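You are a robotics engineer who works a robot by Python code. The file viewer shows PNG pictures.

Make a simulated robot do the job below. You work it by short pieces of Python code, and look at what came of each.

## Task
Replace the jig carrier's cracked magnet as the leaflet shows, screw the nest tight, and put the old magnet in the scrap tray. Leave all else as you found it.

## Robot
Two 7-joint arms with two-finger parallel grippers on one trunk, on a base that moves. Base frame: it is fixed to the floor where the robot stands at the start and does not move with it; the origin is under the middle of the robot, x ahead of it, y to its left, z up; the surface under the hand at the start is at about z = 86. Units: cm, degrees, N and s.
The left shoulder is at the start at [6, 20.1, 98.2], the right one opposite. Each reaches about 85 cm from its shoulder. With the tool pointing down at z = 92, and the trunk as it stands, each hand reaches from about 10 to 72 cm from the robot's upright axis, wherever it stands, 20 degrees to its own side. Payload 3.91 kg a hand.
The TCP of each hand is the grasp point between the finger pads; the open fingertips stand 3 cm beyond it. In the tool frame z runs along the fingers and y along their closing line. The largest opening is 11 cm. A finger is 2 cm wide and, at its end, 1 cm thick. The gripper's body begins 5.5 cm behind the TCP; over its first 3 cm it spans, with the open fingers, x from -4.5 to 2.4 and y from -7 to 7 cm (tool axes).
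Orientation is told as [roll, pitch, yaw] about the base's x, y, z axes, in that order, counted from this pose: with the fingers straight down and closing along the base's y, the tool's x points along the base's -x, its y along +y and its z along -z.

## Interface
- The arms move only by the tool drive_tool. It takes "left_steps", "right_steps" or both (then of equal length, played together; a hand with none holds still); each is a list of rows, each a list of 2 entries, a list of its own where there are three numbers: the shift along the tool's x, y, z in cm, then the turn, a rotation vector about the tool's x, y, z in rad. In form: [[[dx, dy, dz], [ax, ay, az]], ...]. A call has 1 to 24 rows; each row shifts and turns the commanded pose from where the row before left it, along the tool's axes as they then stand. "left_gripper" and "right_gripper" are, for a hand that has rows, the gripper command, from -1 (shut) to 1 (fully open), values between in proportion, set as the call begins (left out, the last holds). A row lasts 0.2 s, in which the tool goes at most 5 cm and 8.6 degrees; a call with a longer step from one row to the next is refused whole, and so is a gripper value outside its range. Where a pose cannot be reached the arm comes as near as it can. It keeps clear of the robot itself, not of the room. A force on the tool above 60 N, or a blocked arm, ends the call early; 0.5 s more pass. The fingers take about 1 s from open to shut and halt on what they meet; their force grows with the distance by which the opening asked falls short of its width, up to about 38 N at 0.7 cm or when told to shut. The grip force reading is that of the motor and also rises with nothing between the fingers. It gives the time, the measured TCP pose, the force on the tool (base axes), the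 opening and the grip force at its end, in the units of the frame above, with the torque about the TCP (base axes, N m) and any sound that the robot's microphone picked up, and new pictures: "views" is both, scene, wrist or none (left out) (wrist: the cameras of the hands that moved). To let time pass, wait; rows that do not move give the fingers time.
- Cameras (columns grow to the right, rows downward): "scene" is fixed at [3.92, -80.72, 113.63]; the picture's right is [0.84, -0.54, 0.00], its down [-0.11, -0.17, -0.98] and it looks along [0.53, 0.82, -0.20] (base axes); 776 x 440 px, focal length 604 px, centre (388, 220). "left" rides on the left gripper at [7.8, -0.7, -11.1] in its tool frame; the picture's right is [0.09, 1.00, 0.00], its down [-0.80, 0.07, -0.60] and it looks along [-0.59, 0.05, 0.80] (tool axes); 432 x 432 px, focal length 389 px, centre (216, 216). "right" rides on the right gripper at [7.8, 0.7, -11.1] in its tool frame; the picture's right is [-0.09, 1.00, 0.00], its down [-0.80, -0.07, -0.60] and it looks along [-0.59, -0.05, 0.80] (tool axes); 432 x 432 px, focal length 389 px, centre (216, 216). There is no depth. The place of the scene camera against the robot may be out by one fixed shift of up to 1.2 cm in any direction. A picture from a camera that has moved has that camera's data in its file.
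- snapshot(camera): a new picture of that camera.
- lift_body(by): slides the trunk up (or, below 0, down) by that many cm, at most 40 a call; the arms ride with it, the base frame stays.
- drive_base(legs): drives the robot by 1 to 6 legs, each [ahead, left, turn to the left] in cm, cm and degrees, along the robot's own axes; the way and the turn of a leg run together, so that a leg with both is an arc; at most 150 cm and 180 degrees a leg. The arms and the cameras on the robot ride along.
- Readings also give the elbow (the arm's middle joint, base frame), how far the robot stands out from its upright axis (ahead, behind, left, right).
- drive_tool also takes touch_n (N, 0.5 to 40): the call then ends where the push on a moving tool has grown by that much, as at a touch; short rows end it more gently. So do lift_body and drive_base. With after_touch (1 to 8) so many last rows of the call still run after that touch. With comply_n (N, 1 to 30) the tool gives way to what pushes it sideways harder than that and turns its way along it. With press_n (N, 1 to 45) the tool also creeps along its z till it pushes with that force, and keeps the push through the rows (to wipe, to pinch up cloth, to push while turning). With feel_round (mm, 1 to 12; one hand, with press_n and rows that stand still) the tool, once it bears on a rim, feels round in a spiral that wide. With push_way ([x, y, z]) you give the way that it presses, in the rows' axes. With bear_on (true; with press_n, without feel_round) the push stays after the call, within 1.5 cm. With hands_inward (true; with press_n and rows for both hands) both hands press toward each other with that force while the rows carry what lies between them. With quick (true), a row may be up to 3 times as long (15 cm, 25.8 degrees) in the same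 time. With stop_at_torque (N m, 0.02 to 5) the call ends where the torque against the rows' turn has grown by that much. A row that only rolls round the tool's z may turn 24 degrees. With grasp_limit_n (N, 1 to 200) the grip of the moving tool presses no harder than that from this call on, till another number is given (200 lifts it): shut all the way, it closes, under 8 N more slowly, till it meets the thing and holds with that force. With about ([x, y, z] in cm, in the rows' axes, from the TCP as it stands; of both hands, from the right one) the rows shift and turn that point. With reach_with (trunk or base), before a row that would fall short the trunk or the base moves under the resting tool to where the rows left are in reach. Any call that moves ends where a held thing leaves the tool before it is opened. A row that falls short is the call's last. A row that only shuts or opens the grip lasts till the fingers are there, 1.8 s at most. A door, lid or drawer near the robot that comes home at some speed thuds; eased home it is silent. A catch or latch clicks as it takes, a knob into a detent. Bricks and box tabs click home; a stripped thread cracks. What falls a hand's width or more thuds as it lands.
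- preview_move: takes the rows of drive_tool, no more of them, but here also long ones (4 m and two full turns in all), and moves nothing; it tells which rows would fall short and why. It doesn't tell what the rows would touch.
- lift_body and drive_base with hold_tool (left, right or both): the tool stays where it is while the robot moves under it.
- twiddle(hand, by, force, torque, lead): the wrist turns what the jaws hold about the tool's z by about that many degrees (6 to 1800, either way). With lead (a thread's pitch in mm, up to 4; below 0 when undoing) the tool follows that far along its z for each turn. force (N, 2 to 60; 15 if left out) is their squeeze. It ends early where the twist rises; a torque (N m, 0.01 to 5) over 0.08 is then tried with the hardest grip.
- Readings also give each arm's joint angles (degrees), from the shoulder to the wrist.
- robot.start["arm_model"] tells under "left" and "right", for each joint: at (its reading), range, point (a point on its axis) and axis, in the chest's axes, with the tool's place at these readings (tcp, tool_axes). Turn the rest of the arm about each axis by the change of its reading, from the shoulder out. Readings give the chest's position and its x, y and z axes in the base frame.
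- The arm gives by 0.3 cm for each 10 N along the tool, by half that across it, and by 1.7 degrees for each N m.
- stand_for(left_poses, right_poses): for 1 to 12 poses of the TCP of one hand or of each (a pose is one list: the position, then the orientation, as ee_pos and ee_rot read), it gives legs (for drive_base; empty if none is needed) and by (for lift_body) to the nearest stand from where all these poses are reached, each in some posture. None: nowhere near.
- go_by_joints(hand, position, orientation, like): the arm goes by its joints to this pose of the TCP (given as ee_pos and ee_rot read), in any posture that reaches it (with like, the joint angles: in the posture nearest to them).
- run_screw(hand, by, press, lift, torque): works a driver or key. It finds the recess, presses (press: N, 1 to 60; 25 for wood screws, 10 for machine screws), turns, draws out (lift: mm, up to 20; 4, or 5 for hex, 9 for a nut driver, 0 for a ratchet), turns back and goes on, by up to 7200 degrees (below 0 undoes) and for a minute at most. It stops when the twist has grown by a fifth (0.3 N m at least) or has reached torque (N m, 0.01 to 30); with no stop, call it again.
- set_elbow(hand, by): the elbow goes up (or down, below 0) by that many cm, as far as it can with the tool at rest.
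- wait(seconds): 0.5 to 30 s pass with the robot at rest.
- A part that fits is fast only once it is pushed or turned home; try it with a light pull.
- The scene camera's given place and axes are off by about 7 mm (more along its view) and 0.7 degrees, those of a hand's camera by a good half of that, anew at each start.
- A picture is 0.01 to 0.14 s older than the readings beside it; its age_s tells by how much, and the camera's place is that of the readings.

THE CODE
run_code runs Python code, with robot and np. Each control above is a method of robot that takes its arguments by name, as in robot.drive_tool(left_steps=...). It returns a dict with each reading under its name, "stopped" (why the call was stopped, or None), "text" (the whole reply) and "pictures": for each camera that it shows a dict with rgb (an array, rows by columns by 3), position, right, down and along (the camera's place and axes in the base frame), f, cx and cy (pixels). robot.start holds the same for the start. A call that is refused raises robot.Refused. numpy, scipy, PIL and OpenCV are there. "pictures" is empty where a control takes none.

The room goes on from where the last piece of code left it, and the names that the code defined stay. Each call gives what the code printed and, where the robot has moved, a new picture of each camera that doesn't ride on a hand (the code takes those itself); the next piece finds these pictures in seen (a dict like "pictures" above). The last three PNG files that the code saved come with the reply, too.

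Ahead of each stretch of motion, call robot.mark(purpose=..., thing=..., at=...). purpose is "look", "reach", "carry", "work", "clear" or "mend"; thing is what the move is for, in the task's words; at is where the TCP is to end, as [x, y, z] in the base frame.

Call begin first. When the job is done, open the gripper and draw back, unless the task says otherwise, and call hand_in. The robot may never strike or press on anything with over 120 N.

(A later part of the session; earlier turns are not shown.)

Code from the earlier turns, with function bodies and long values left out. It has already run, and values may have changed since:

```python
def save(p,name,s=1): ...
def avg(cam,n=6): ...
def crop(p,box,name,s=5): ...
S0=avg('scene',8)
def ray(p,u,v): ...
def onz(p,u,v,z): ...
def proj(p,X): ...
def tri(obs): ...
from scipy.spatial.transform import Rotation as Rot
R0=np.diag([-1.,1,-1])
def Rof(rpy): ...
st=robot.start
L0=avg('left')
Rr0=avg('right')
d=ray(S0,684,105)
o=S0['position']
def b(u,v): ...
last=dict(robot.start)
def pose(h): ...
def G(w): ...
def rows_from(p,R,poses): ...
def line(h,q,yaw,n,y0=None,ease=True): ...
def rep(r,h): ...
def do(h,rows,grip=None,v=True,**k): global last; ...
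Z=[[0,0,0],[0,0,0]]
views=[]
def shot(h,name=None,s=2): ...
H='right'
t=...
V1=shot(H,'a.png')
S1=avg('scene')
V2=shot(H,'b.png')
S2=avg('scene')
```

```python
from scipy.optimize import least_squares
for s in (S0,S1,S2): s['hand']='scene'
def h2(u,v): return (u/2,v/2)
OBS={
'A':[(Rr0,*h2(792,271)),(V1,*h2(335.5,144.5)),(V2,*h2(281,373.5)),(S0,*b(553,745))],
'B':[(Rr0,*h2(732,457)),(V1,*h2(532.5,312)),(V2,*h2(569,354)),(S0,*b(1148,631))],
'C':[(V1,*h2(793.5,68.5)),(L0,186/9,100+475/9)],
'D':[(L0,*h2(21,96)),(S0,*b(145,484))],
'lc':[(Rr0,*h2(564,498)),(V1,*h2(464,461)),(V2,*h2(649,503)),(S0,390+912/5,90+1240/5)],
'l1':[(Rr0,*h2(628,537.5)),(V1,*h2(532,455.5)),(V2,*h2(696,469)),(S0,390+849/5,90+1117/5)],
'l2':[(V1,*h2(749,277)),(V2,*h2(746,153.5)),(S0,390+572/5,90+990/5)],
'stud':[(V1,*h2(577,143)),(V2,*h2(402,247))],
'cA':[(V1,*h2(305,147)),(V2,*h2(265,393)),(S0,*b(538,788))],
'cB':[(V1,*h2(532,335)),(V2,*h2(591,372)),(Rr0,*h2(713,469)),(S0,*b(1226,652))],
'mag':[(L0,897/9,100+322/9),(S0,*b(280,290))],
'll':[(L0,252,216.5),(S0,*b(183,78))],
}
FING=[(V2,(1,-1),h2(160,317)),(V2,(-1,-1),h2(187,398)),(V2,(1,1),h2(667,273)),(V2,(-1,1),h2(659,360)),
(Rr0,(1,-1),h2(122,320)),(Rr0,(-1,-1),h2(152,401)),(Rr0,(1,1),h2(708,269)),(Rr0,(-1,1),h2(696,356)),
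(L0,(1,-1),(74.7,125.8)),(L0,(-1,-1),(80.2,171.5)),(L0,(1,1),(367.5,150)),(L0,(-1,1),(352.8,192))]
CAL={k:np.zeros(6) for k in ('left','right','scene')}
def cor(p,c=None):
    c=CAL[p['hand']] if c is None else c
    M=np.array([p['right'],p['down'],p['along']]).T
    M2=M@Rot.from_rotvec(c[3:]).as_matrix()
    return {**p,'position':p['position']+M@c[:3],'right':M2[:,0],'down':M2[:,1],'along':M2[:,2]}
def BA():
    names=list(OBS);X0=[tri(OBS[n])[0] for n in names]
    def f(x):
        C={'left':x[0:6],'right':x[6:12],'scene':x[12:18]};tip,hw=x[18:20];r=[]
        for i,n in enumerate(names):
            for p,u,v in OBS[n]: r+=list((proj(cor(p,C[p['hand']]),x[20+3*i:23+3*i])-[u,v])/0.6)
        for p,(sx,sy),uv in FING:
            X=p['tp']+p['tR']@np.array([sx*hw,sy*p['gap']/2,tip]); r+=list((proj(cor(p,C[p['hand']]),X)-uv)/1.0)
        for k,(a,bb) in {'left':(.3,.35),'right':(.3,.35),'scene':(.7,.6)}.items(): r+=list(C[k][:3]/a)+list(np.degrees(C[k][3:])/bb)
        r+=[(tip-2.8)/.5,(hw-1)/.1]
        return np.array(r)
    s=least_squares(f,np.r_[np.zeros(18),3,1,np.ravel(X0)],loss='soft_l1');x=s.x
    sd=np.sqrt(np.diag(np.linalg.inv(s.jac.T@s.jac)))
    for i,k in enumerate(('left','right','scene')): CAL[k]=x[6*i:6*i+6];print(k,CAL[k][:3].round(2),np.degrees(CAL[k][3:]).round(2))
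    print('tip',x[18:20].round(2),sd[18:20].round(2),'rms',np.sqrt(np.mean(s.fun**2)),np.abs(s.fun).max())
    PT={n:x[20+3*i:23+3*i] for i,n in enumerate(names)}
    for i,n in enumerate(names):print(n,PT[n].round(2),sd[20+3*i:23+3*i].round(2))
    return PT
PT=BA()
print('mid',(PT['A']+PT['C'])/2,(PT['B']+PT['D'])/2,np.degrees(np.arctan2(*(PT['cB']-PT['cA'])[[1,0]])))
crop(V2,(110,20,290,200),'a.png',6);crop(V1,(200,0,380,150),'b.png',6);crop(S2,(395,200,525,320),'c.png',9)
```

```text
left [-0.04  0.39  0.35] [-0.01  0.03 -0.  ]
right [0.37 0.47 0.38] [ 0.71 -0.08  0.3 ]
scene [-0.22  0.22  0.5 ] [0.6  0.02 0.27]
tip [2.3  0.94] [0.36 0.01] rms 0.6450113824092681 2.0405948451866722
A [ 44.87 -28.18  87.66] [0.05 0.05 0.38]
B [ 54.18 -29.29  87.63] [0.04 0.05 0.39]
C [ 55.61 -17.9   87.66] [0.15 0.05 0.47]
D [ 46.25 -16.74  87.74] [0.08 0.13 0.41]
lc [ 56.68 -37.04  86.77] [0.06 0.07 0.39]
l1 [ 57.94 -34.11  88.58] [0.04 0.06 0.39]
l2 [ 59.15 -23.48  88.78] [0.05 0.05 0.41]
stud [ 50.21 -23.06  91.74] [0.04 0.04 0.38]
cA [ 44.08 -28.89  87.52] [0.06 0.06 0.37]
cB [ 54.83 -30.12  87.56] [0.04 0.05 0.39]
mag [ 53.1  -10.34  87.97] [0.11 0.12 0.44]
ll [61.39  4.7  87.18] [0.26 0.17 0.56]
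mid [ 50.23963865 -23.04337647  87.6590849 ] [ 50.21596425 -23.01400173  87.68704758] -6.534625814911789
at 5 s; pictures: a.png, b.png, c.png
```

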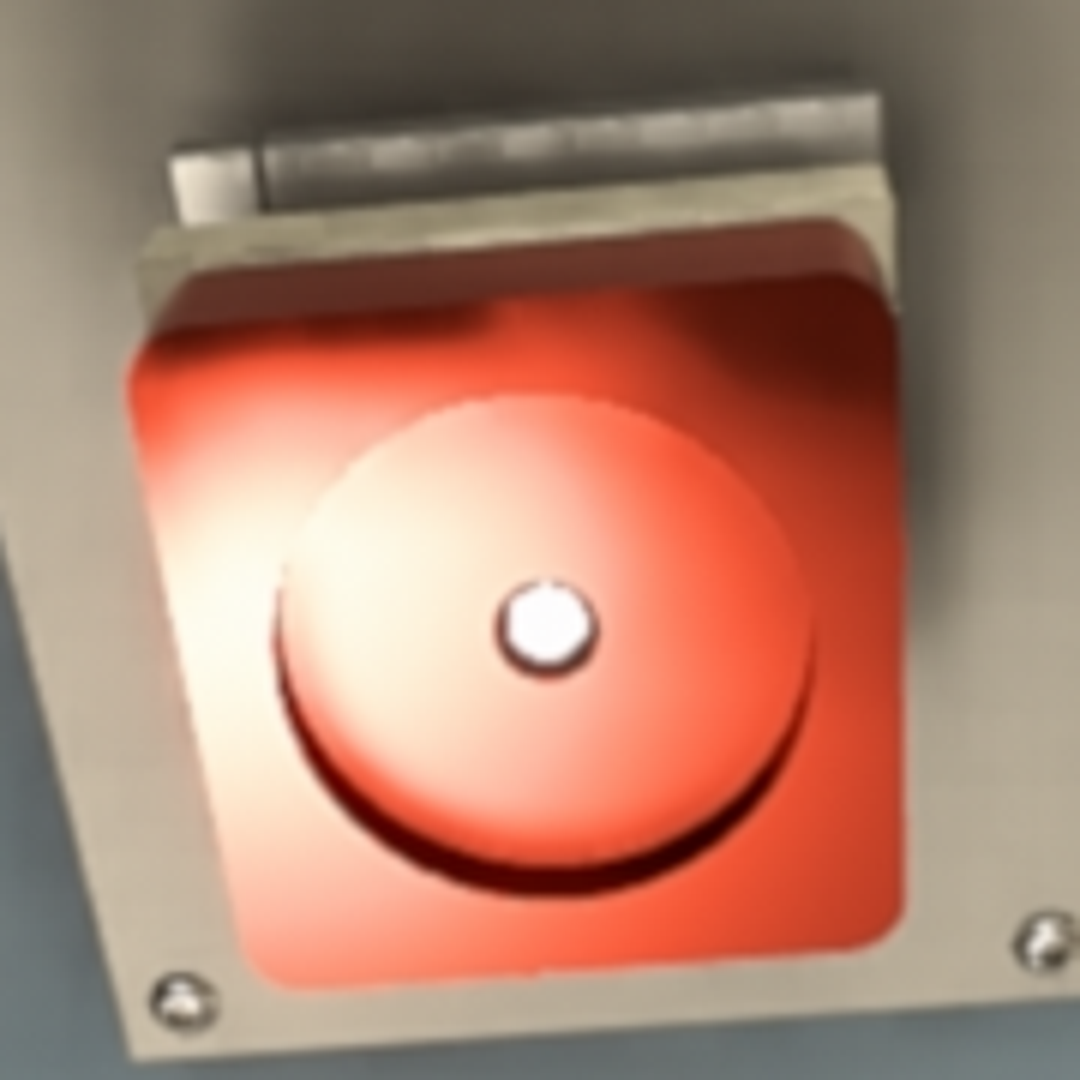

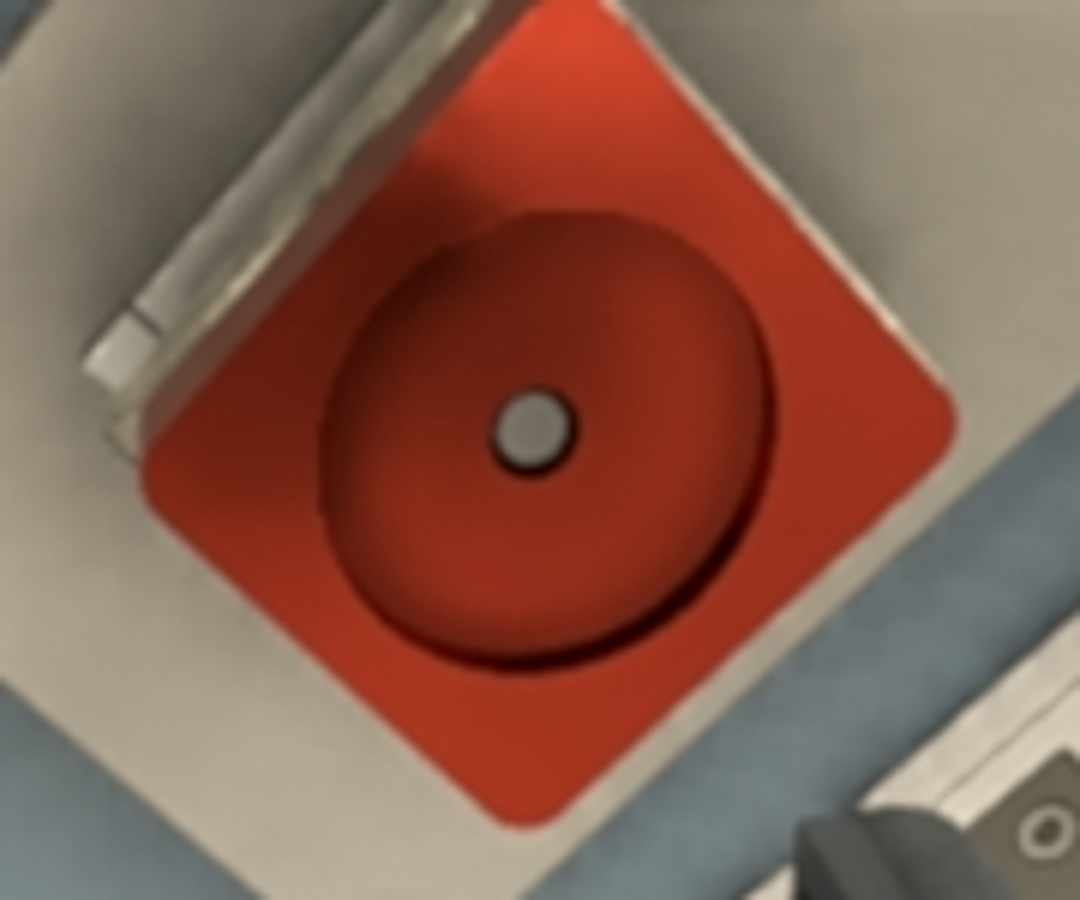

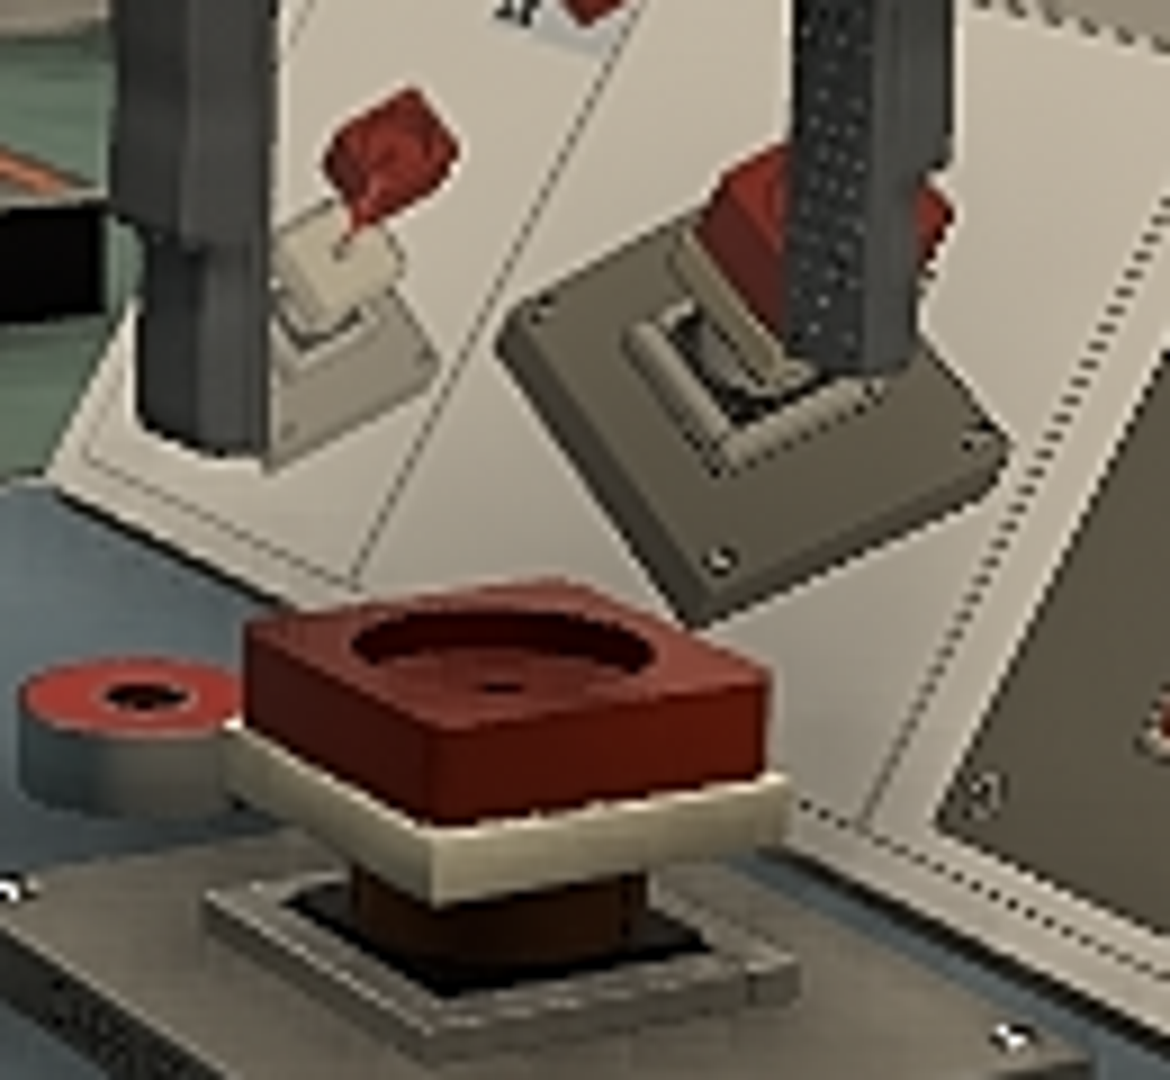

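```python
S2['gap']=9.51
def c9(u,v): return (395+u/9,200+v/9)
FING+=[(S2,(-1,1),c9(862,375)),(S2,(1,1),c9(785,357)),(S2,(-1,-1),c9(268,455))]
PT=BA()
cS=cor(S2);cV2=cor(V2);cV1=cor(V1)
def a6(u,v): return (110+u/6,20+v/6)
def b6(u,v): return (200+u/6,v/6)
print('cream top corner',tri([(cV2,*a6(133,263)),(cV1,*b6(108,435)),(cS,*c9(222,722))]))
print('rim corner',tri([(cV2,*a6(170,157)),(cV1,*b6(82,365)),(cS,*c9(203,897))]))
for z in (92.0,92.3,92.6):
    e=[onz(cV2,*a6(*q),z) for q in [(135,440),(238,930),(320,989),(840,950),(906,880),(901,360),(800,277),(220,327)]]
    a=np.radians(-6.7);M=np.array([[np.cos(a),np.sin(a)],[-np.sin(a),np.cos(a)]])
    print(z,[(M@(x[:2]-PT['stud'][:2])).round(2).tolist() for x in e])
def zat(p,u,v,xy):
    d=ray(p,u,v);o=p['position'];s=((np.array(xy)-o[:2])@d[:2])/(d[:2]@d[:2]);return (o+s*d).round(2)
C=PT['stud'][:2]
for n,q,r in [('nest top',(440,730),2.45),('nest bot',(440,822),2.45),('cream top',(435,836),2.7),('cream bot',(437,905),2.7),('head',(450,995),2.0),('rim top',(440,1027),2.75),('rim bot',(440,1065),2.75)]:
    print(n,zat(cS,*c9(*q),C+M.T@[-r,-r]),C+M.T@[-r,-r])
print('hole',zat(cS,*c9(503,688),C))
print('table',zat(cS,*b(538,866),PT['cA'][:2]))
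print('new mag',zat(cS,*c9(145,732),PT['mag'][:2]-1.9*np.array([.57,.82])),zat(cS,*c9(145,815),PT['mag'][:2]-1.9*np.array([.57,.82])))
cL=cor(L0)
print([np.linalg.norm(onz(cL,u/9,100+v/9,PT['mag'][2])-PT['mag']).round(2) for u,v in [(681,290),(1110,350),(865,125),(930,517),(826,310),(970,335)]])
```

```text
left [-0.05  0.35  0.35] [-0.17  0.06 -0.05]
right [0.3  0.38 0.33] [0.39 0.15 0.41]
scene [0.02 0.3  0.35] [ 0.84 -0.21  0.11]
tip [2.3  0.94] [0.34 0.01] rms 0.6880334329939324 2.29208385535253
A [ 44.93 -28.14  87.84] [0.05 0.04 0.35]
B [ 54.2  -29.24  87.87] [0.04 0.05 0.36]
C [ 55.72 -17.91  87.65] [0.15 0.05 0.46]
D [ 46.26 -16.63  87.97] [0.08 0.12 0.37]
lc [ 56.7  -36.97  87.02] [0.06 0.06 0.36]
l1 [ 57.95 -34.04  88.81] [0.05 0.06 0.36]
l2 [ 59.11 -23.43  89.06] [0.05 0.04 0.38]
stud [ 50.23 -23.05  91.83] [0.04 0.04 0.36]
cA [ 44.15 -28.84  87.71] [0.05 0.05 0.35]
cB [ 54.84 -30.06  87.8 ] [0.04 0.04 0.36]
mag [ 53.03 -10.26  88.25] [0.11 0.12 0.4 ]
ll [61.16  4.65 87.6 ] [0.24 0.17 0.51]
cream top corner (array([ 46.96429358, -22.36071479,  91.72102445]), [array([-0.8, 58.5]), array([ 32. , -49.7]), array([7. , 0.7])])
rim corner (array([ 46.81581779, -22.30060178,  89.25622678]), [array([-2., 57.]), array([ 31.6, -48.4]), array([7.6, 0.4])])
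92.0 [[-2.92, 1.76], [-2.91, -2.47], [-2.31, -3.12], [2.21, -3.1], [2.79, -2.46], [2.8, 1.89], [2.09, 2.54], [-2.13, 2.53]]
92.3 [[-2.85, 1.86], [-2.84, -2.3], [-2.25, -2.94], [2.2, -2.91], [2.76, -2.29], [2.77, 1.99], [2.07, 2.62], [-2.08, 2.61]]
92.6 [[-2.78, 1.96], [-2.77, -2.13], [-2.19, -2.76], [2.18, -2.73], [2.74, -2.12], [2.75, 2.08], [2.06, 2.71], [-2.02, 2.7]]
nest top [ 47.47 -25.16  92.31] [ 47.51425385 -25.19642646]
nest bot [ 47.49 -25.18  91.03] [ 47.51425385 -25.19642646]
cream top [ 47.22 -25.41  90.94] [ 47.2367935  -25.41555144]
cream bot [ 47.26 -25.43  89.98] [ 47.2367935  -25.41555144]
head [ 48.   -24.79  88.39] [ 48.01368247 -24.8020015 ]
rim top [ 47.27 -25.53  88.3 ] [ 47.18130143 -25.45937643]
rim bot [ 47.27 -25.53  87.76] [ 47.18130143 -25.45937643]
hole [ 50.23 -23.05  91.94]
table [ 44.14 -28.83  86.65]
new mag [ 51.97 -11.83  88.2 ] [ 51.97 -11.83  86.82]
[np.float64(2.08), np.float64(2.09), np.float64(2.04), np.float64(2.15), np.float64(0.68), np.float64(0.72)]
at 5 s; pictures: none, as the robot has not moved
```

```python
C=np.array([50.22,-23.06])
robot.mark(purpose='reach',thing='nest',at=[*C,93.7])
do(H,line(H,[*C,93.7],-96.7,6))
V3=shot(H,'a.png');S3=avg('scene');S3['hand']='scene';S3['tp'],S3['tR']=pose(H)
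crop(S3,(395,220,525,340),'c.png',9)
```

```text
t 6.6 stop None right ('ee_pos', [50.22, -23.12, 93.57]) ('ee_rot', [0.4, 0.0, -96.4]) ('force', [-0.8, -0.3, 0.2]) ('torque', [-0.03, 0.0, 0.02]) ('finger_gap', 9.51) ('grip_force', 0.1) ('joint angles', [-6.5, 28.3, -3.9, 88.0, -20.2, 65.8, 108.0])
at 7 s; pictures: scene, a.png, c.png
```

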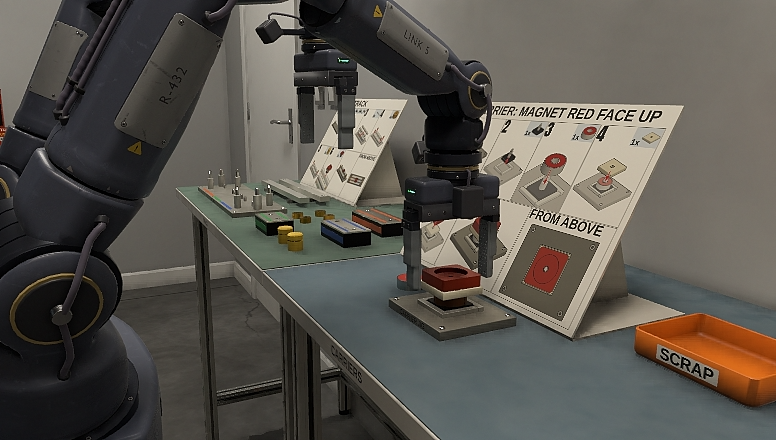

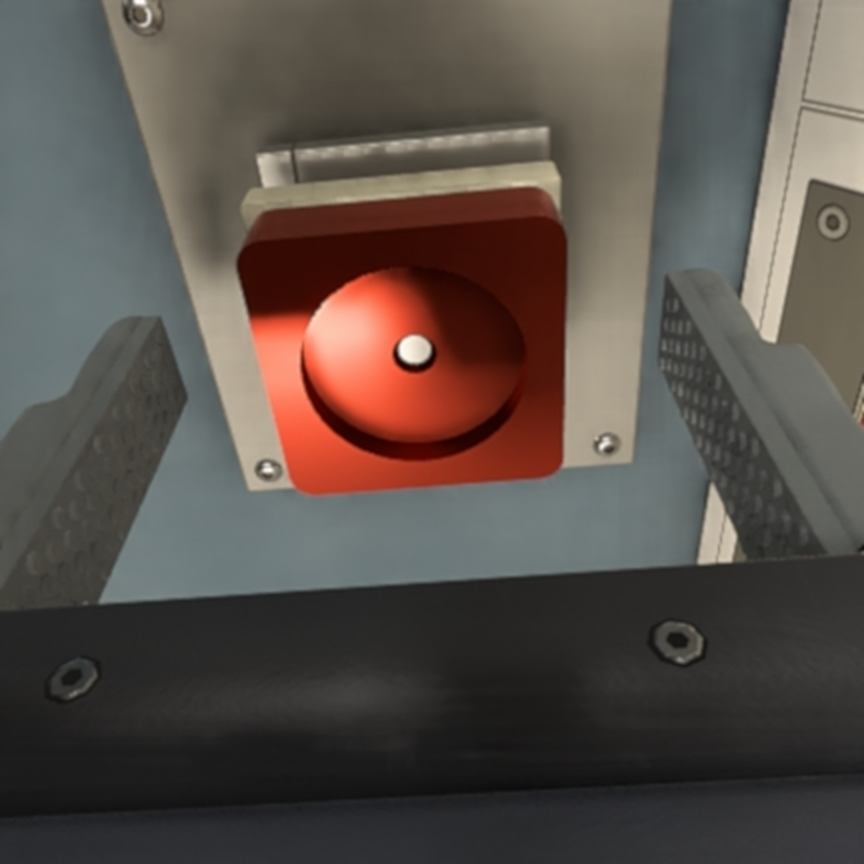

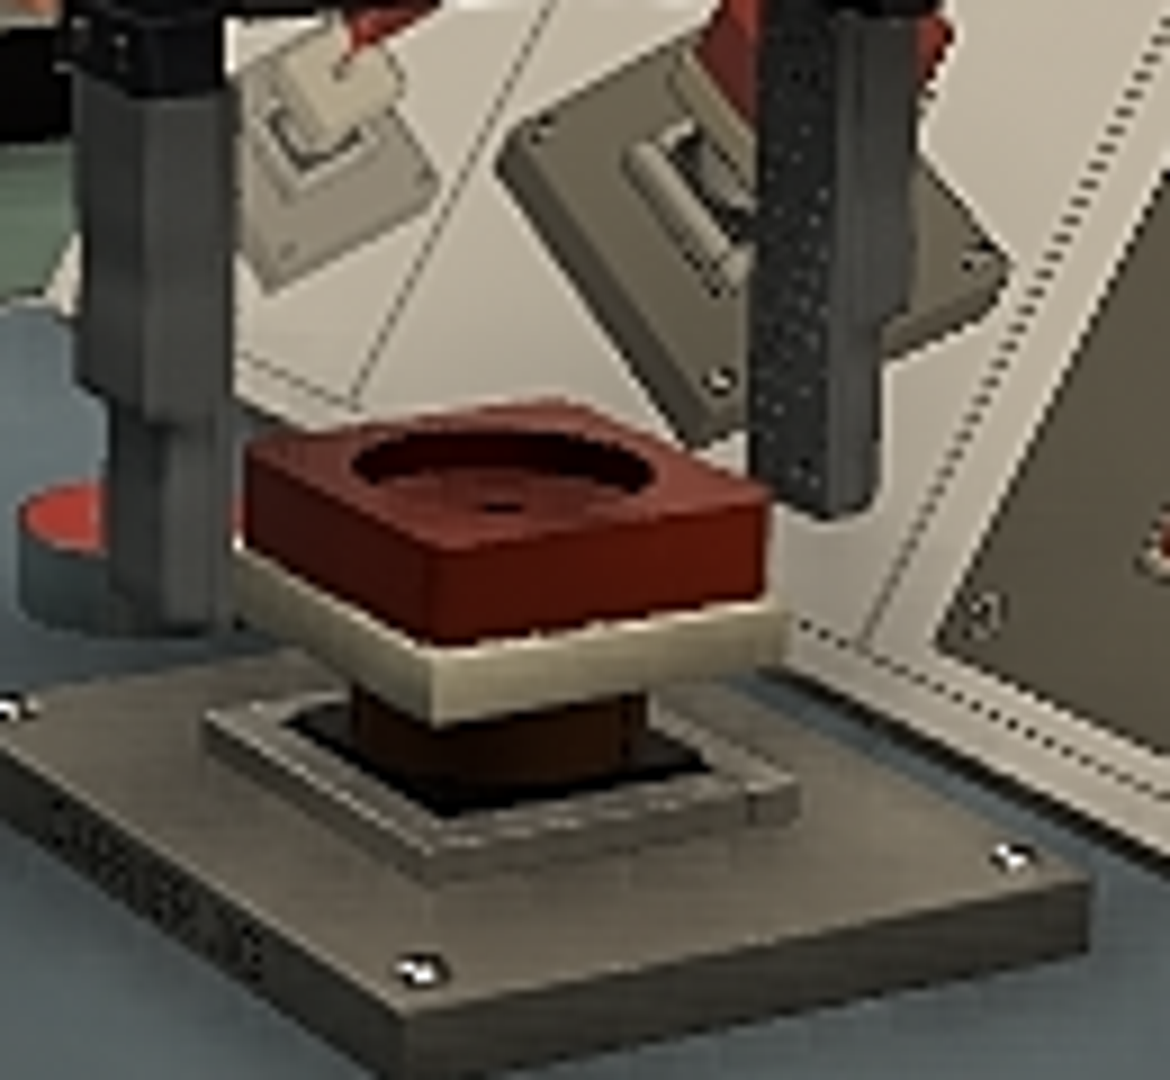

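```python
def d9(u,v): return (395+u/9,220+v/9)
S3['gap']=9.51
FING+=[(S3,(-1,1),d9(826,520)),(S3,(-1,-1),d9(228,635))]
for n,q in {'A':(268,469.5),'B':(606,444),'D':(142,14),'l2':(833,221.5),'stud':(415,349.5),'cA':(249,491),'cB':(631,463)}.items(): OBS[n].append((V3,*h2(*q)))
PT=BA()
cS=cor(S3);cV3=cor(V3)
for n,q,r in [('nest top',(440,730),2.6),('nest bot',(440,824),2.6),('cream top',(435,836),2.8),('cream bot',(437,905),2.8),('head',(450,995),2.0),('rim top',(440,1027),2.85),('rim bot',(440,1065),2.85)]:
    print(n,zat(cS,*c9(*q),C+M.T@[-r,-r]),C+M.T@[-r,-r])
for z in (92.2,92.4,92.6):
    e=[onz(cV3,*h2(*q),z) for q in [(241,280),(289,470),(330,494),(535,478),(563,450),(566,250),(530,217),(275,238)]]
    print(z,[(M@(x[:2]-PT['stud'][:2])).round(2).tolist() for x in e])
```

```text
left [0.14 0.39 0.25] [-0.25 -0.56 -0.26]
right [0.25 0.42 0.26] [0.33 0.26 0.55]
scene [-0.28  0.05  0.91] [ 0.66  0.09 -0.06]
tip [2.21 0.95] [0.31 0.01] rms 0.7583607027038446 2.155315608965225
A [ 44.98 -28.12  87.96] [0.04 0.04 0.31]
B [ 54.23 -29.22  88.  ] [0.03 0.04 0.32]
C [ 55.5  -17.96  88.31] [0.09 0.04 0.37]
D [ 46.31 -16.94  88.05] [0.04 0.03 0.33]
lc [ 56.69 -36.95  87.19] [0.06 0.06 0.32]
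l1 [ 57.94 -34.03  88.97] [0.05 0.06 0.32]
l2 [ 59.17 -23.44  89.15] [0.05 0.04 0.33]
stud [ 50.28 -23.06  91.86] [0.03 0.04 0.32]
cA [ 44.19 -28.83  87.84] [0.04 0.05 0.31]
cB [ 54.86 -30.05  87.96] [0.03 0.04 0.32]
mag [ 53.09 -10.5   88.35] [0.09 0.08 0.37]
ll [61.3   4.42 87.57] [0.22 0.12 0.46]
nest top [ 47.37 -25.37  92.47] [ 47.33441239 -25.33889977]
nest bot [ 47.39 -25.38  91.18] [ 47.33441239 -25.33889977]
cream top [ 47.17 -25.56  91.1 ] [ 47.11244412 -25.51419975]
cream bot [ 47.2  -25.59  90.14] [ 47.11244412 -25.51419975]
head [ 48.04 -24.85  88.51] [ 48.00031723 -24.81299982]
rim top [ 47.22 -25.68  88.47] [ 47.05695205 -25.55802475]
rim bot [ 47.22 -25.69  87.94] [ 47.05695205 -25.55802475]
92.2 [[-2.85, 1.89], [-2.85, -2.39], [-2.11, -3.12], [2.23, -3.12], [2.81, -2.43], [2.8, 1.91], [2.19, 2.56], [-2.11, 2.59]]
92.4 [[-2.8, 1.98], [-2.79, -2.24], [-2.07, -2.96], [2.21, -2.95], [2.77, -2.28], [2.77, 2.0], [2.17, 2.63], [-2.06, 2.67]]
92.6 [[-2.74, 2.06], [-2.73, -2.08], [-2.02, -2.79], [2.18, -2.78], [2.74, -2.12], [2.73, 2.09], [2.14, 2.71], [-2.02, 2.74]]
at 7 s; pictures: none, as the robot has not moved
```

```python
C=np.array([50.27,-23.07])
robot.mark(purpose='reach',thing='nest',at=[*C,93.72])
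do(H,line(H,[*C,93.72],-96.7,1)+[Z,Z],grip=-1)
robot.mark(purpose='work',thing='nest',at=[*C,93.75])
def turn(deg,n,pitch=0.1): return [[[0,0,-pitch*deg/360/n],[0,0,-np.radians(deg/n)]]]*n
r=do(H,turn(30,4),stop_at_torque=2.0);print(r['text'])
V4=shot(H,'a.png');crop(avg('scene'),(395,220,525,340),'c.png',7)
```

```text
t 8.0 stop None right ('ee_pos', [50.39, -22.94, 93.86]) ('ee_rot', [-0.2, 0.3, -96.7]) ('force', [-0.5, -0.3, -0.3]) ('torque', [-0.06, -0.03, 0.03]) ('finger_gap', 5.57) ('grip_force', 37.3) ('joint angles', [-6.5, 28.6, -3.8, 87.0, -19.6, 66.9, 108.1])
t 9.2 stop None right ('ee_pos', [50.27, -23.14, 93.8]) ('ee_rot', [-0.2, 0.3, -66.8]) ('force', [-2.9, -1.6, 0.6]) ('torque', [-0.01, 0.07, -0.03]) ('finger_gap', 5.57) ('grip_force', 37.6) ('joint angles', [-1.5, 28.6, 3.4, 87.0, -23.3, 68.1, 80.8])
t: 9.2
left_ee_pos: [44.52, -0.42, 109.2]
left_ee_rot: [0.0, 0.1, 0.0]
left_force: [0.5, 0.1, -0.1]
left_torque: [0.0, 0.01, 0.0]
left_finger_gap: 11.0
left_grip_force: 0.0
left_joint angles: [-40.8, 32.6, -4.4, 68.3, -13.6, 91.5, 38.0]
left_elbow: [19.68, 18.71, 128.97]
right_ee_pos: [50.27, -23.14, 93.8]
right_ee_rot: [-0.2, 0.3, -66.8]
right_force: [-2.9, -1.6, 0.6]
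right_torque: [-0.01, 0.07, -0.03]
right_finger_gap: 5.57
right_grip_force: 37.6
right_joint angles: [-1.5, 28.6, 3.4, 87.0, -23.3, 68.1, 80.8]
right_elbow: [22.26, -29.55, 126.07]
right joints allow a turn about the tool's z of: [150.0, -270.0]
trunk travel left (down, up): [-42.6, 16.4]
robot x, y, heading: [-0.05, -0.18, -0.1]
stands out: [56.4, 28.7, 29.8, 36.8]
chest position: [0.18, -0.08, 98.2]
chest axes: [[1.0, -0.0001, -0.0017], [0.0001, 1.0, 0.0007], [0.0017, -0.0007, 1.0]]
at 9 s; pictures: scene, a.png, c.png
```

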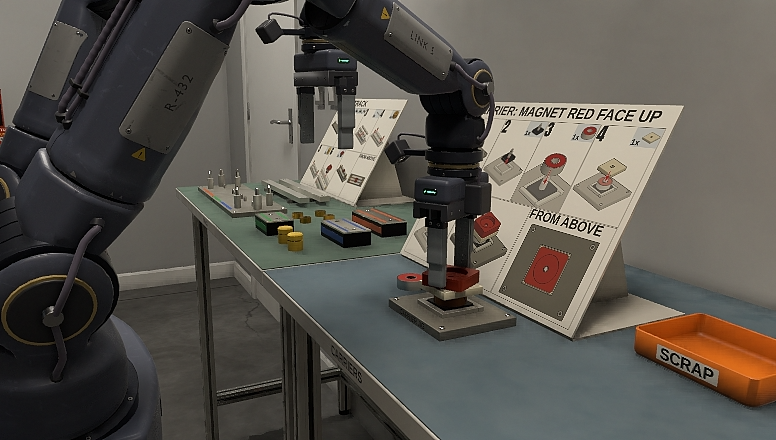

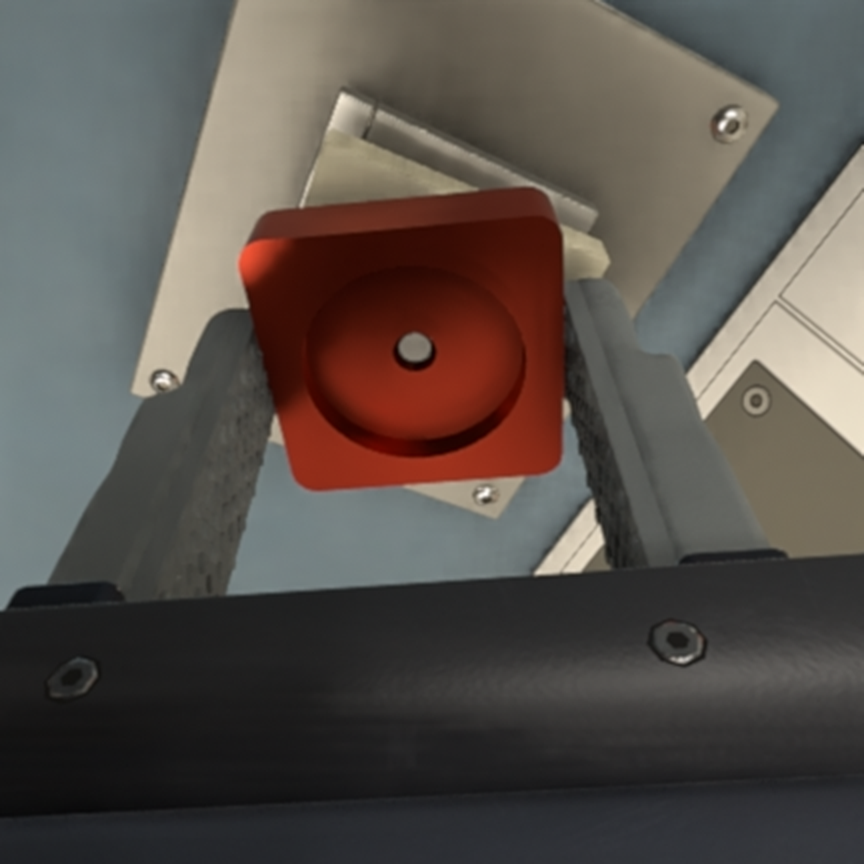

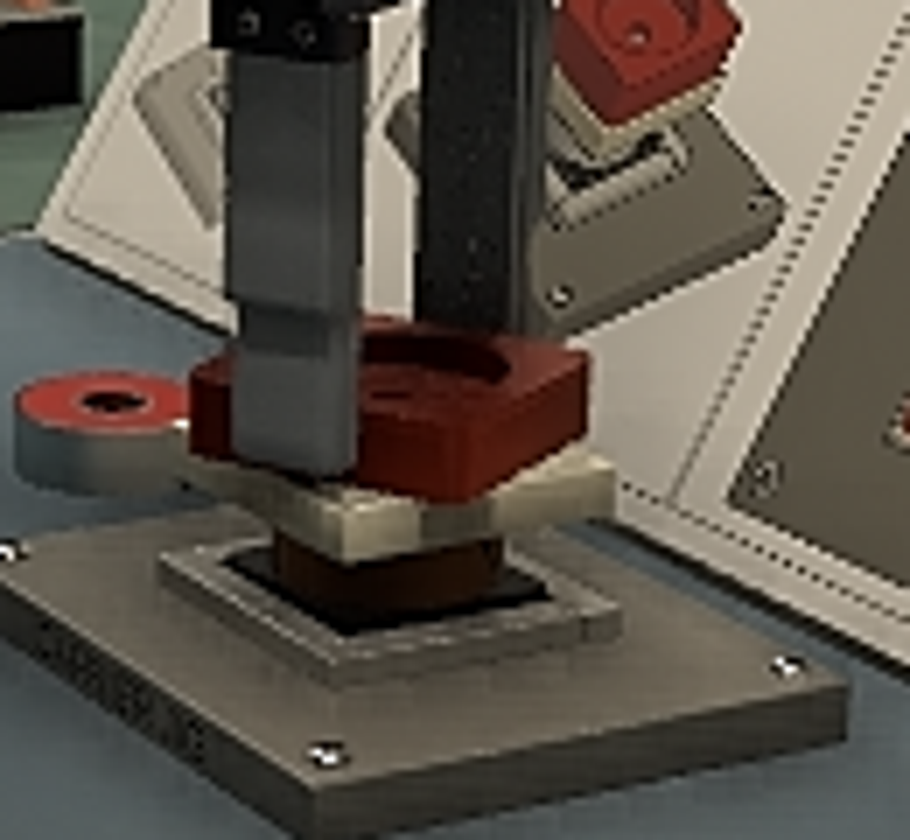

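```python
hist=[([38.1,-42.33,105.26],[.1,.1,0],[47.5,-26.5,103],-50),([47.23,-26.54,103.24],[.1,.2,-49.8],[50.5,-23.2,98.5],-95.5),([50.57,-23.14,98.43],[-.2,-.3,-96],[50.22,-23.06,93.7],-96.7),([50.22,-23.12,93.57],[.4,0,-96.4],[50.27,-23.07,93.72],-96.7)]
meas=[h[:2] for h in hist[1:]]+[([50.39,-22.94,93.86],[-.2,.3,-96.7]),([50.27,-23.14,93.8],[-.2,.3,-66.8])]
rws=[rows_from(np.array(a),Rof(bb),[(np.array(c),Rof([0,0,d]))]) for a,bb,c,d in hist]+[turn(30,4)]
K={'p':np.array(hist[0][0]),'R':Rof(hist[0][1]),'n':1,'m':1}
def adv(rows):
    for d,a in rows: K['p']=K['p']+K['R']@np.array(d);K['R']=K['R']@Rot.from_rotvec(a).as_matrix()
def upd(p,rpy):
    K['n']+=1;K['m']+=1
    e=np.array(p)-K['p'];w=Rot.from_matrix(Rof(rpy)@K['R'].T).as_rotvec()
    K['p']=K['p']+e*max(1/K['n'],.2);K['R']=Rot.from_rotvec(w*max(1/K['m'],.12)).as_matrix()@K['R']
    return e.round(2),np.degrees(w).round(1)
def rpy(R): return Rot.from_matrix(R@R0).as_euler('xyz',degrees=True)
for rw,m in zip(rws,meas): adv(rw);print(upd(*m))
print(K['p'],rpy(K['R']))
def go(rows,grip=None,reset=False,v=True,**k):
    r=do(H,rows,grip,v=False,**k);adv(rows)
    if r['stopped'] or reset:
        K['n']=0
        if np.abs([a for d,a in rows]).sum()>0.02: K['m']=0
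    e=upd(r['right_ee_pos'],r['right_ee_rot'])
    if v: print('t',r['t'],r['stopped'],'est',K['p'].round(2),rpy(K['R']).round(1),'err',*e,'F',r['right_force'],'T',r['right_torque'],'gap',r['right_finger_gap'],r['right_grip_force'],'j7',r['right_joint angles'][6],[l for l in r['text'].split('\n') if 'sound' in l or 'hear' in l])
    return r
def to(q,yaw,n,y0=None,ease=True):
    p,R=K['p'],K['R'];r=rpy(R);ref=yaw if y0 is None else y0
    r[2]+=360*round((ref-r[2])/360);ps=[]
    for i in range(1,n+1):
        s=i/n
        if ease: s=0.5*s+0.5*(3*s*s-2*s**3)
        ps.append((p+(np.array(q)-p)*s,Rof(r+(np.array([0,0,yaw])-r)*s)))
    return rows_from(p,R,ps)
def shot2(name=None,s=2):
    p=avg(H,5);tp,tR=pose(H);D=K['R']@tR.T
    p.update(position=K['p']+D@(p['position']-tp),right=D@p['right'],down=D@p['down'],along=D@p['along'],hand=H,tp=K['p'].copy(),tR=K['R'].copy(),gap=last['right_finger_gap'])
    if name: save(p,name,s)
    return p
def sc(name='c.png',box=(395,220,525,340),s=7):
    p=avg('scene');p['hand']='scene';crop(p,box,name,s);return p
r=go(turn(240,11)+[Z,Z],stop_at_torque=1.0)
V5=shot2('a.png');S5=sc()
```

```text
(array([-0.27, -0.04,  0.24]), array([0.2, 0.1, 0.2]))
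(array([-0.07,  0.05,  0.05]), array([-0.2,  0.3, -0.4]))
(array([-0.06, -0.03, -0.09]), array([-0.2, -0.2,  0. ]))
(array([0.07, 0.11, 0.07]), array([ 0.2, -0. ,  0. ]))
(array([-0.06, -0.11, -0.01]), array([ 0. ,  0.1, -0.1]))
[ 50.31942098 -23.04842852  93.80948265] [ -0.11056519   0.22762423 -66.73285176]
t 11.8 None est [ 50.32 -23.05  93.86] [-1.000e-01 -1.000e-01  1.733e+02] err [ 0.01 -0.   -0.07] [-0.1 -0.5 -0.1] F [2.6, -0.5, 0.3] T [-0.01, -0.11, -0.02] gap 5.57 37.8 j7 -143.6 []
at 12 s; pictures: scene, a.png, c.png
```

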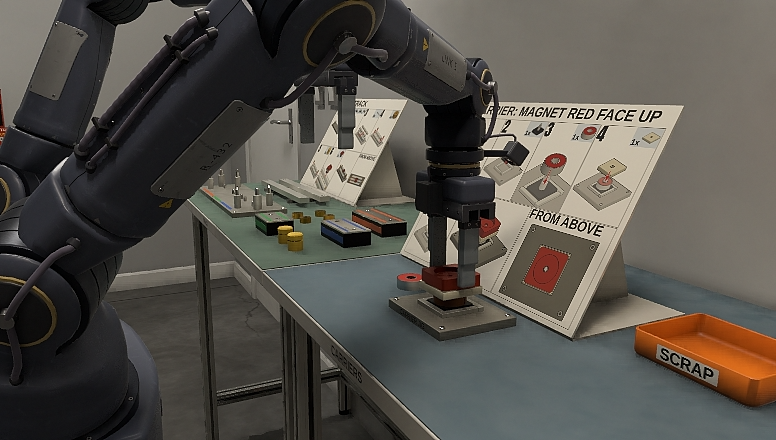

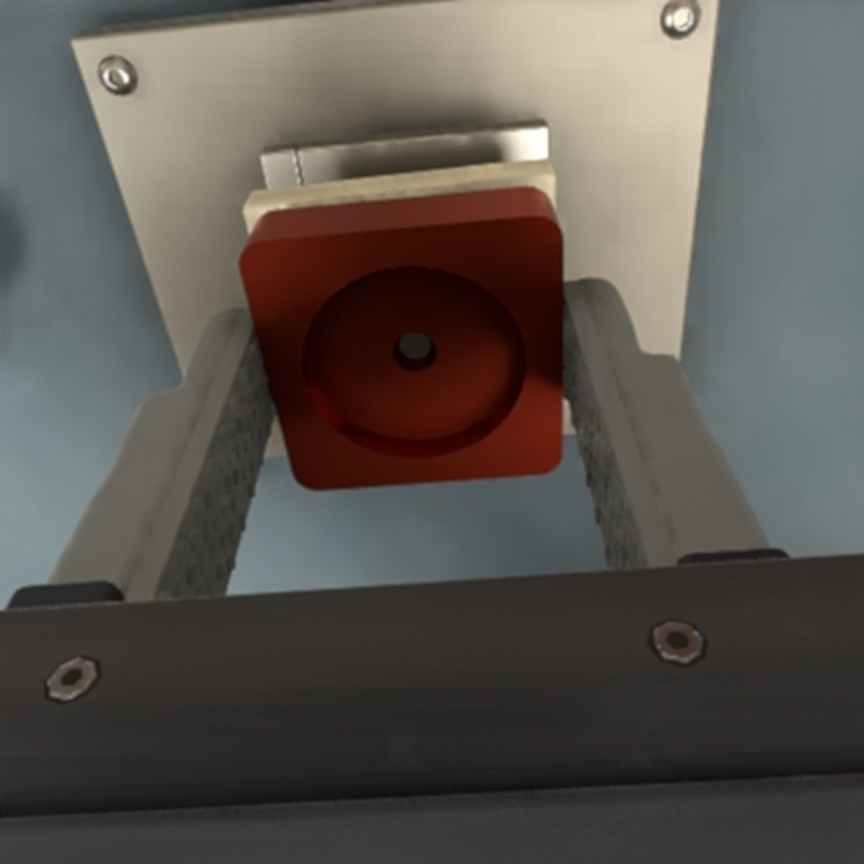

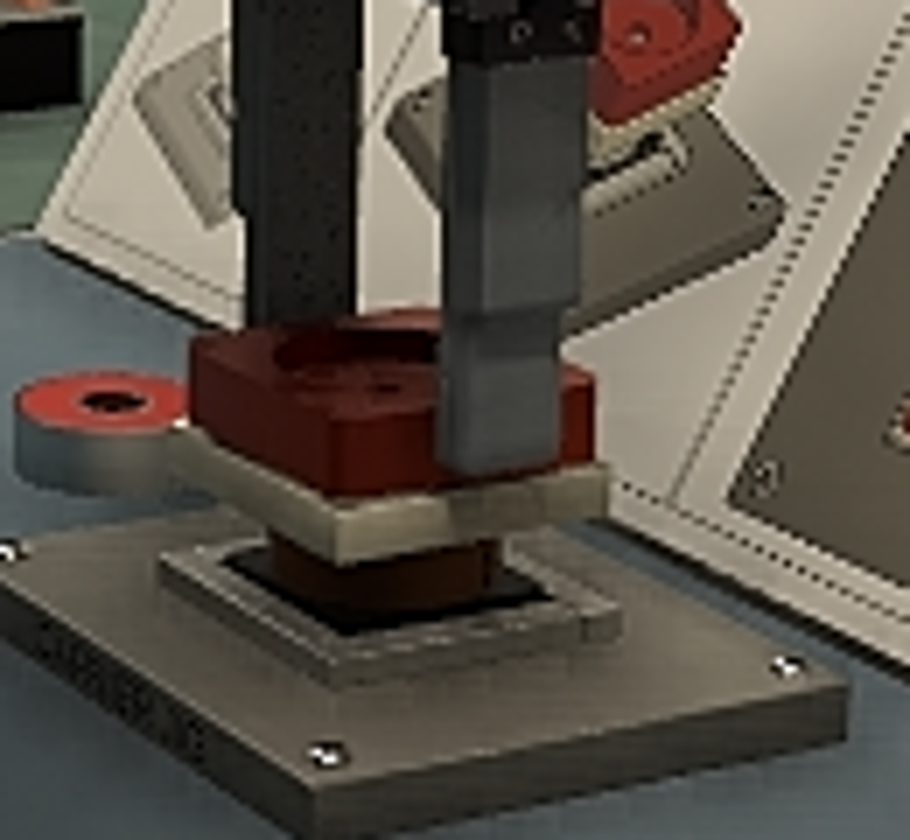

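```python
total=270; z0=93.79
C=np.array([50.31,-23.06])
def unstroke(extra=0.08,pitch=0.1):
    global total
    z=z0+pitch*total/360
    robot.mark(purpose='work',thing='nest',at=[*C,z+pitch*.75+extra])
    r=go([Z]+to([*C,z],-96.7,12,y0=173,ease=False),grip=G(8.6),v=False)
    if r['stopped']: print(r['text']);return r
    r=go([Z]+to([*C,z+pitch*.75+extra],173.3,12,y0=-96,ease=False)+[Z,Z],grip=-1)
    total+=270;print(total);return r
unstroke();V6=shot2('a.png')
unstroke();V7=shot2('b.png');sc();
```

```text
t 19.2 None est [ 50.33 -23.05  94.01] [ -0.   -0.  173.3] err [ 0.08  0.05 -0.04] [ 0.1  0.2 -0. ] F [-1.3, 0.1, -3.7] T [0.01, 0.09, -0.04] gap 5.57 38.0 j7 -143.7 []
540
t 26.7 None est [ 50.32 -23.05  94.1 ] [  0.   -0.  173.3] err [0.05 0.05 0.  ] [-0.2  0.4  0.2] F [-1.7, -0.6, 0.1] T [-0.03, 0.11, -0.01] gap 5.58 38.0 j7 -143.5 []
810
at 27 s; pictures: scene, a.png, b.png, c.png
```

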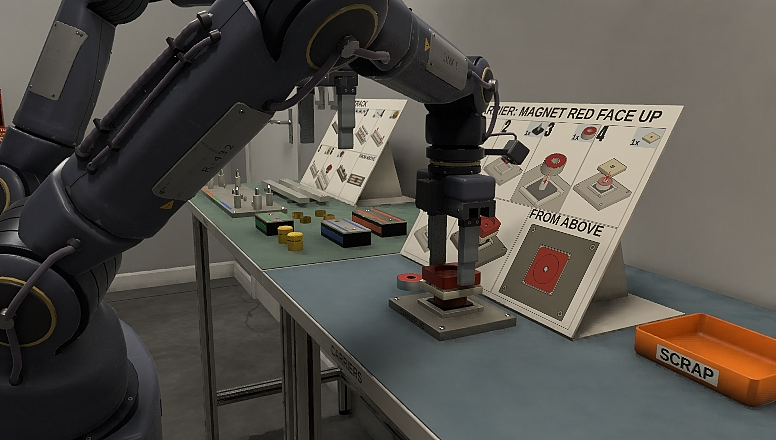

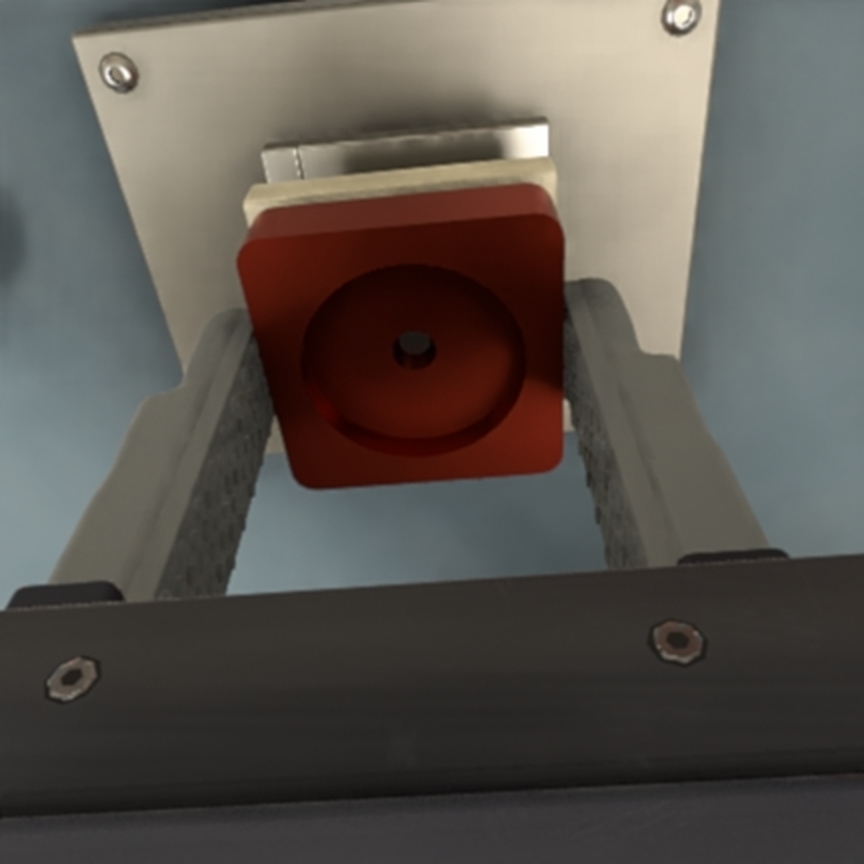

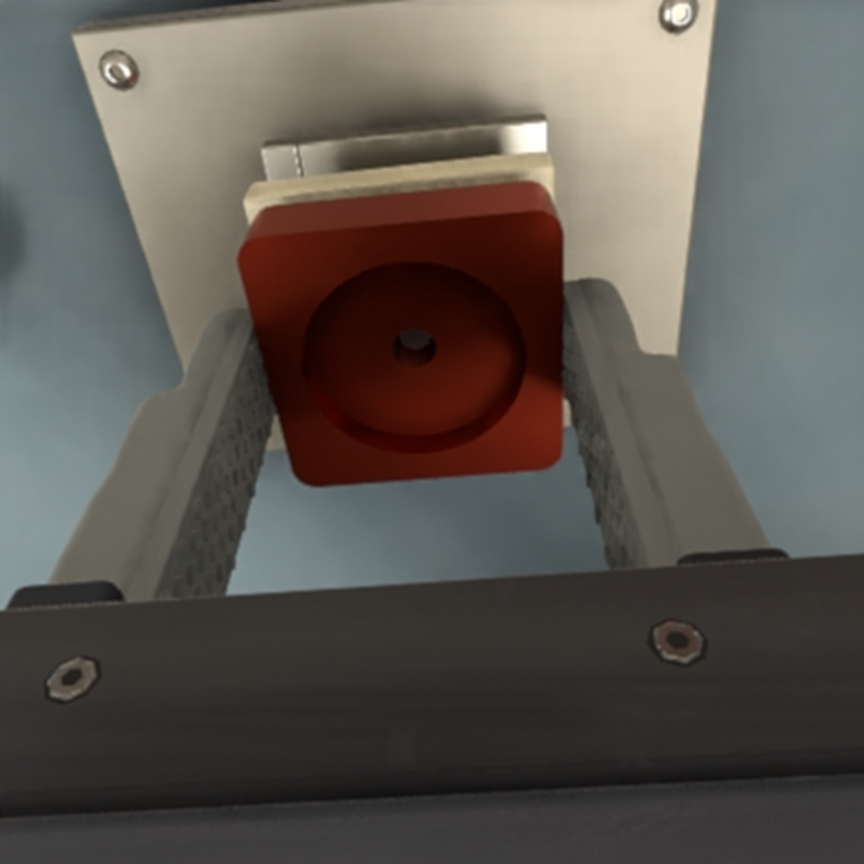

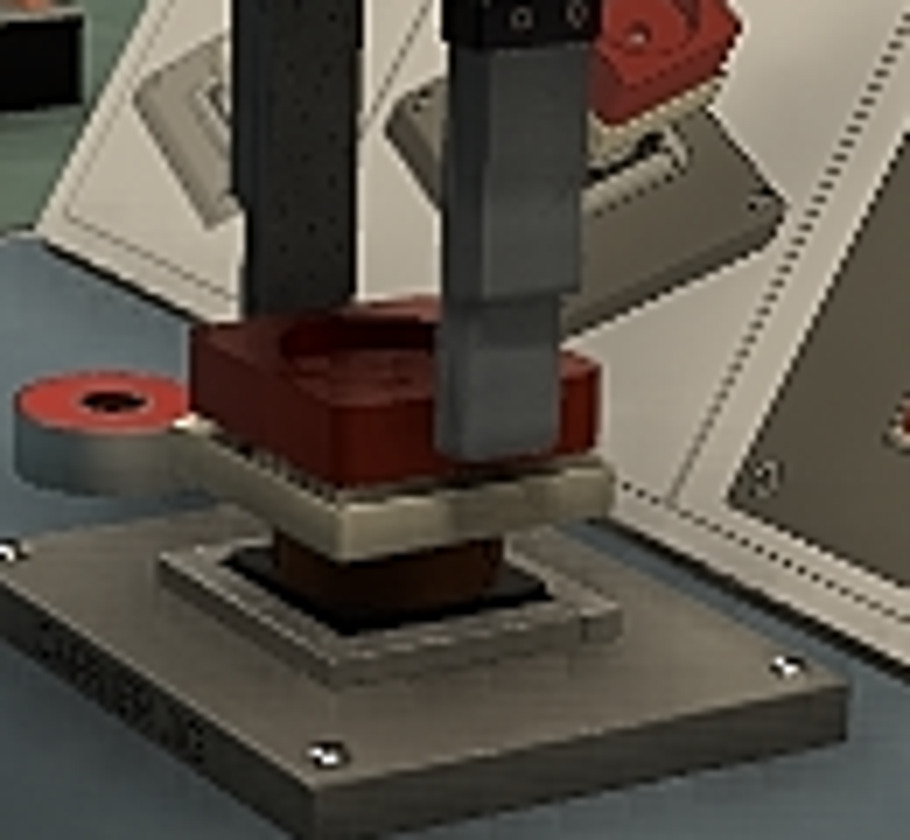

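```python
robot.mark(purpose='carry',thing='nest',at=[*C,95.6])
r=go(to([*C,95.6],173.3,7),touch_n=5)
V8=shot2('a.png');sc();
```

```text
t 27.9 stopped in row 3 (right hand): the force on the tool changed by as much as was asked; the commanded pose now lies on the row's line, as far along as the tool got est [ 50.31 -22.98  94.13] [  0.   -0.  173.3] err [ 0.    0.08 -1.47] [-0.3  0.2  0.1] F [-0.3, -0.4, -2.8] T [-0.06, -0.05, 0.01] gap 5.58 38.0 j7 -143.5 []
at 28 s; pictures: scene, a.png, c.png
```

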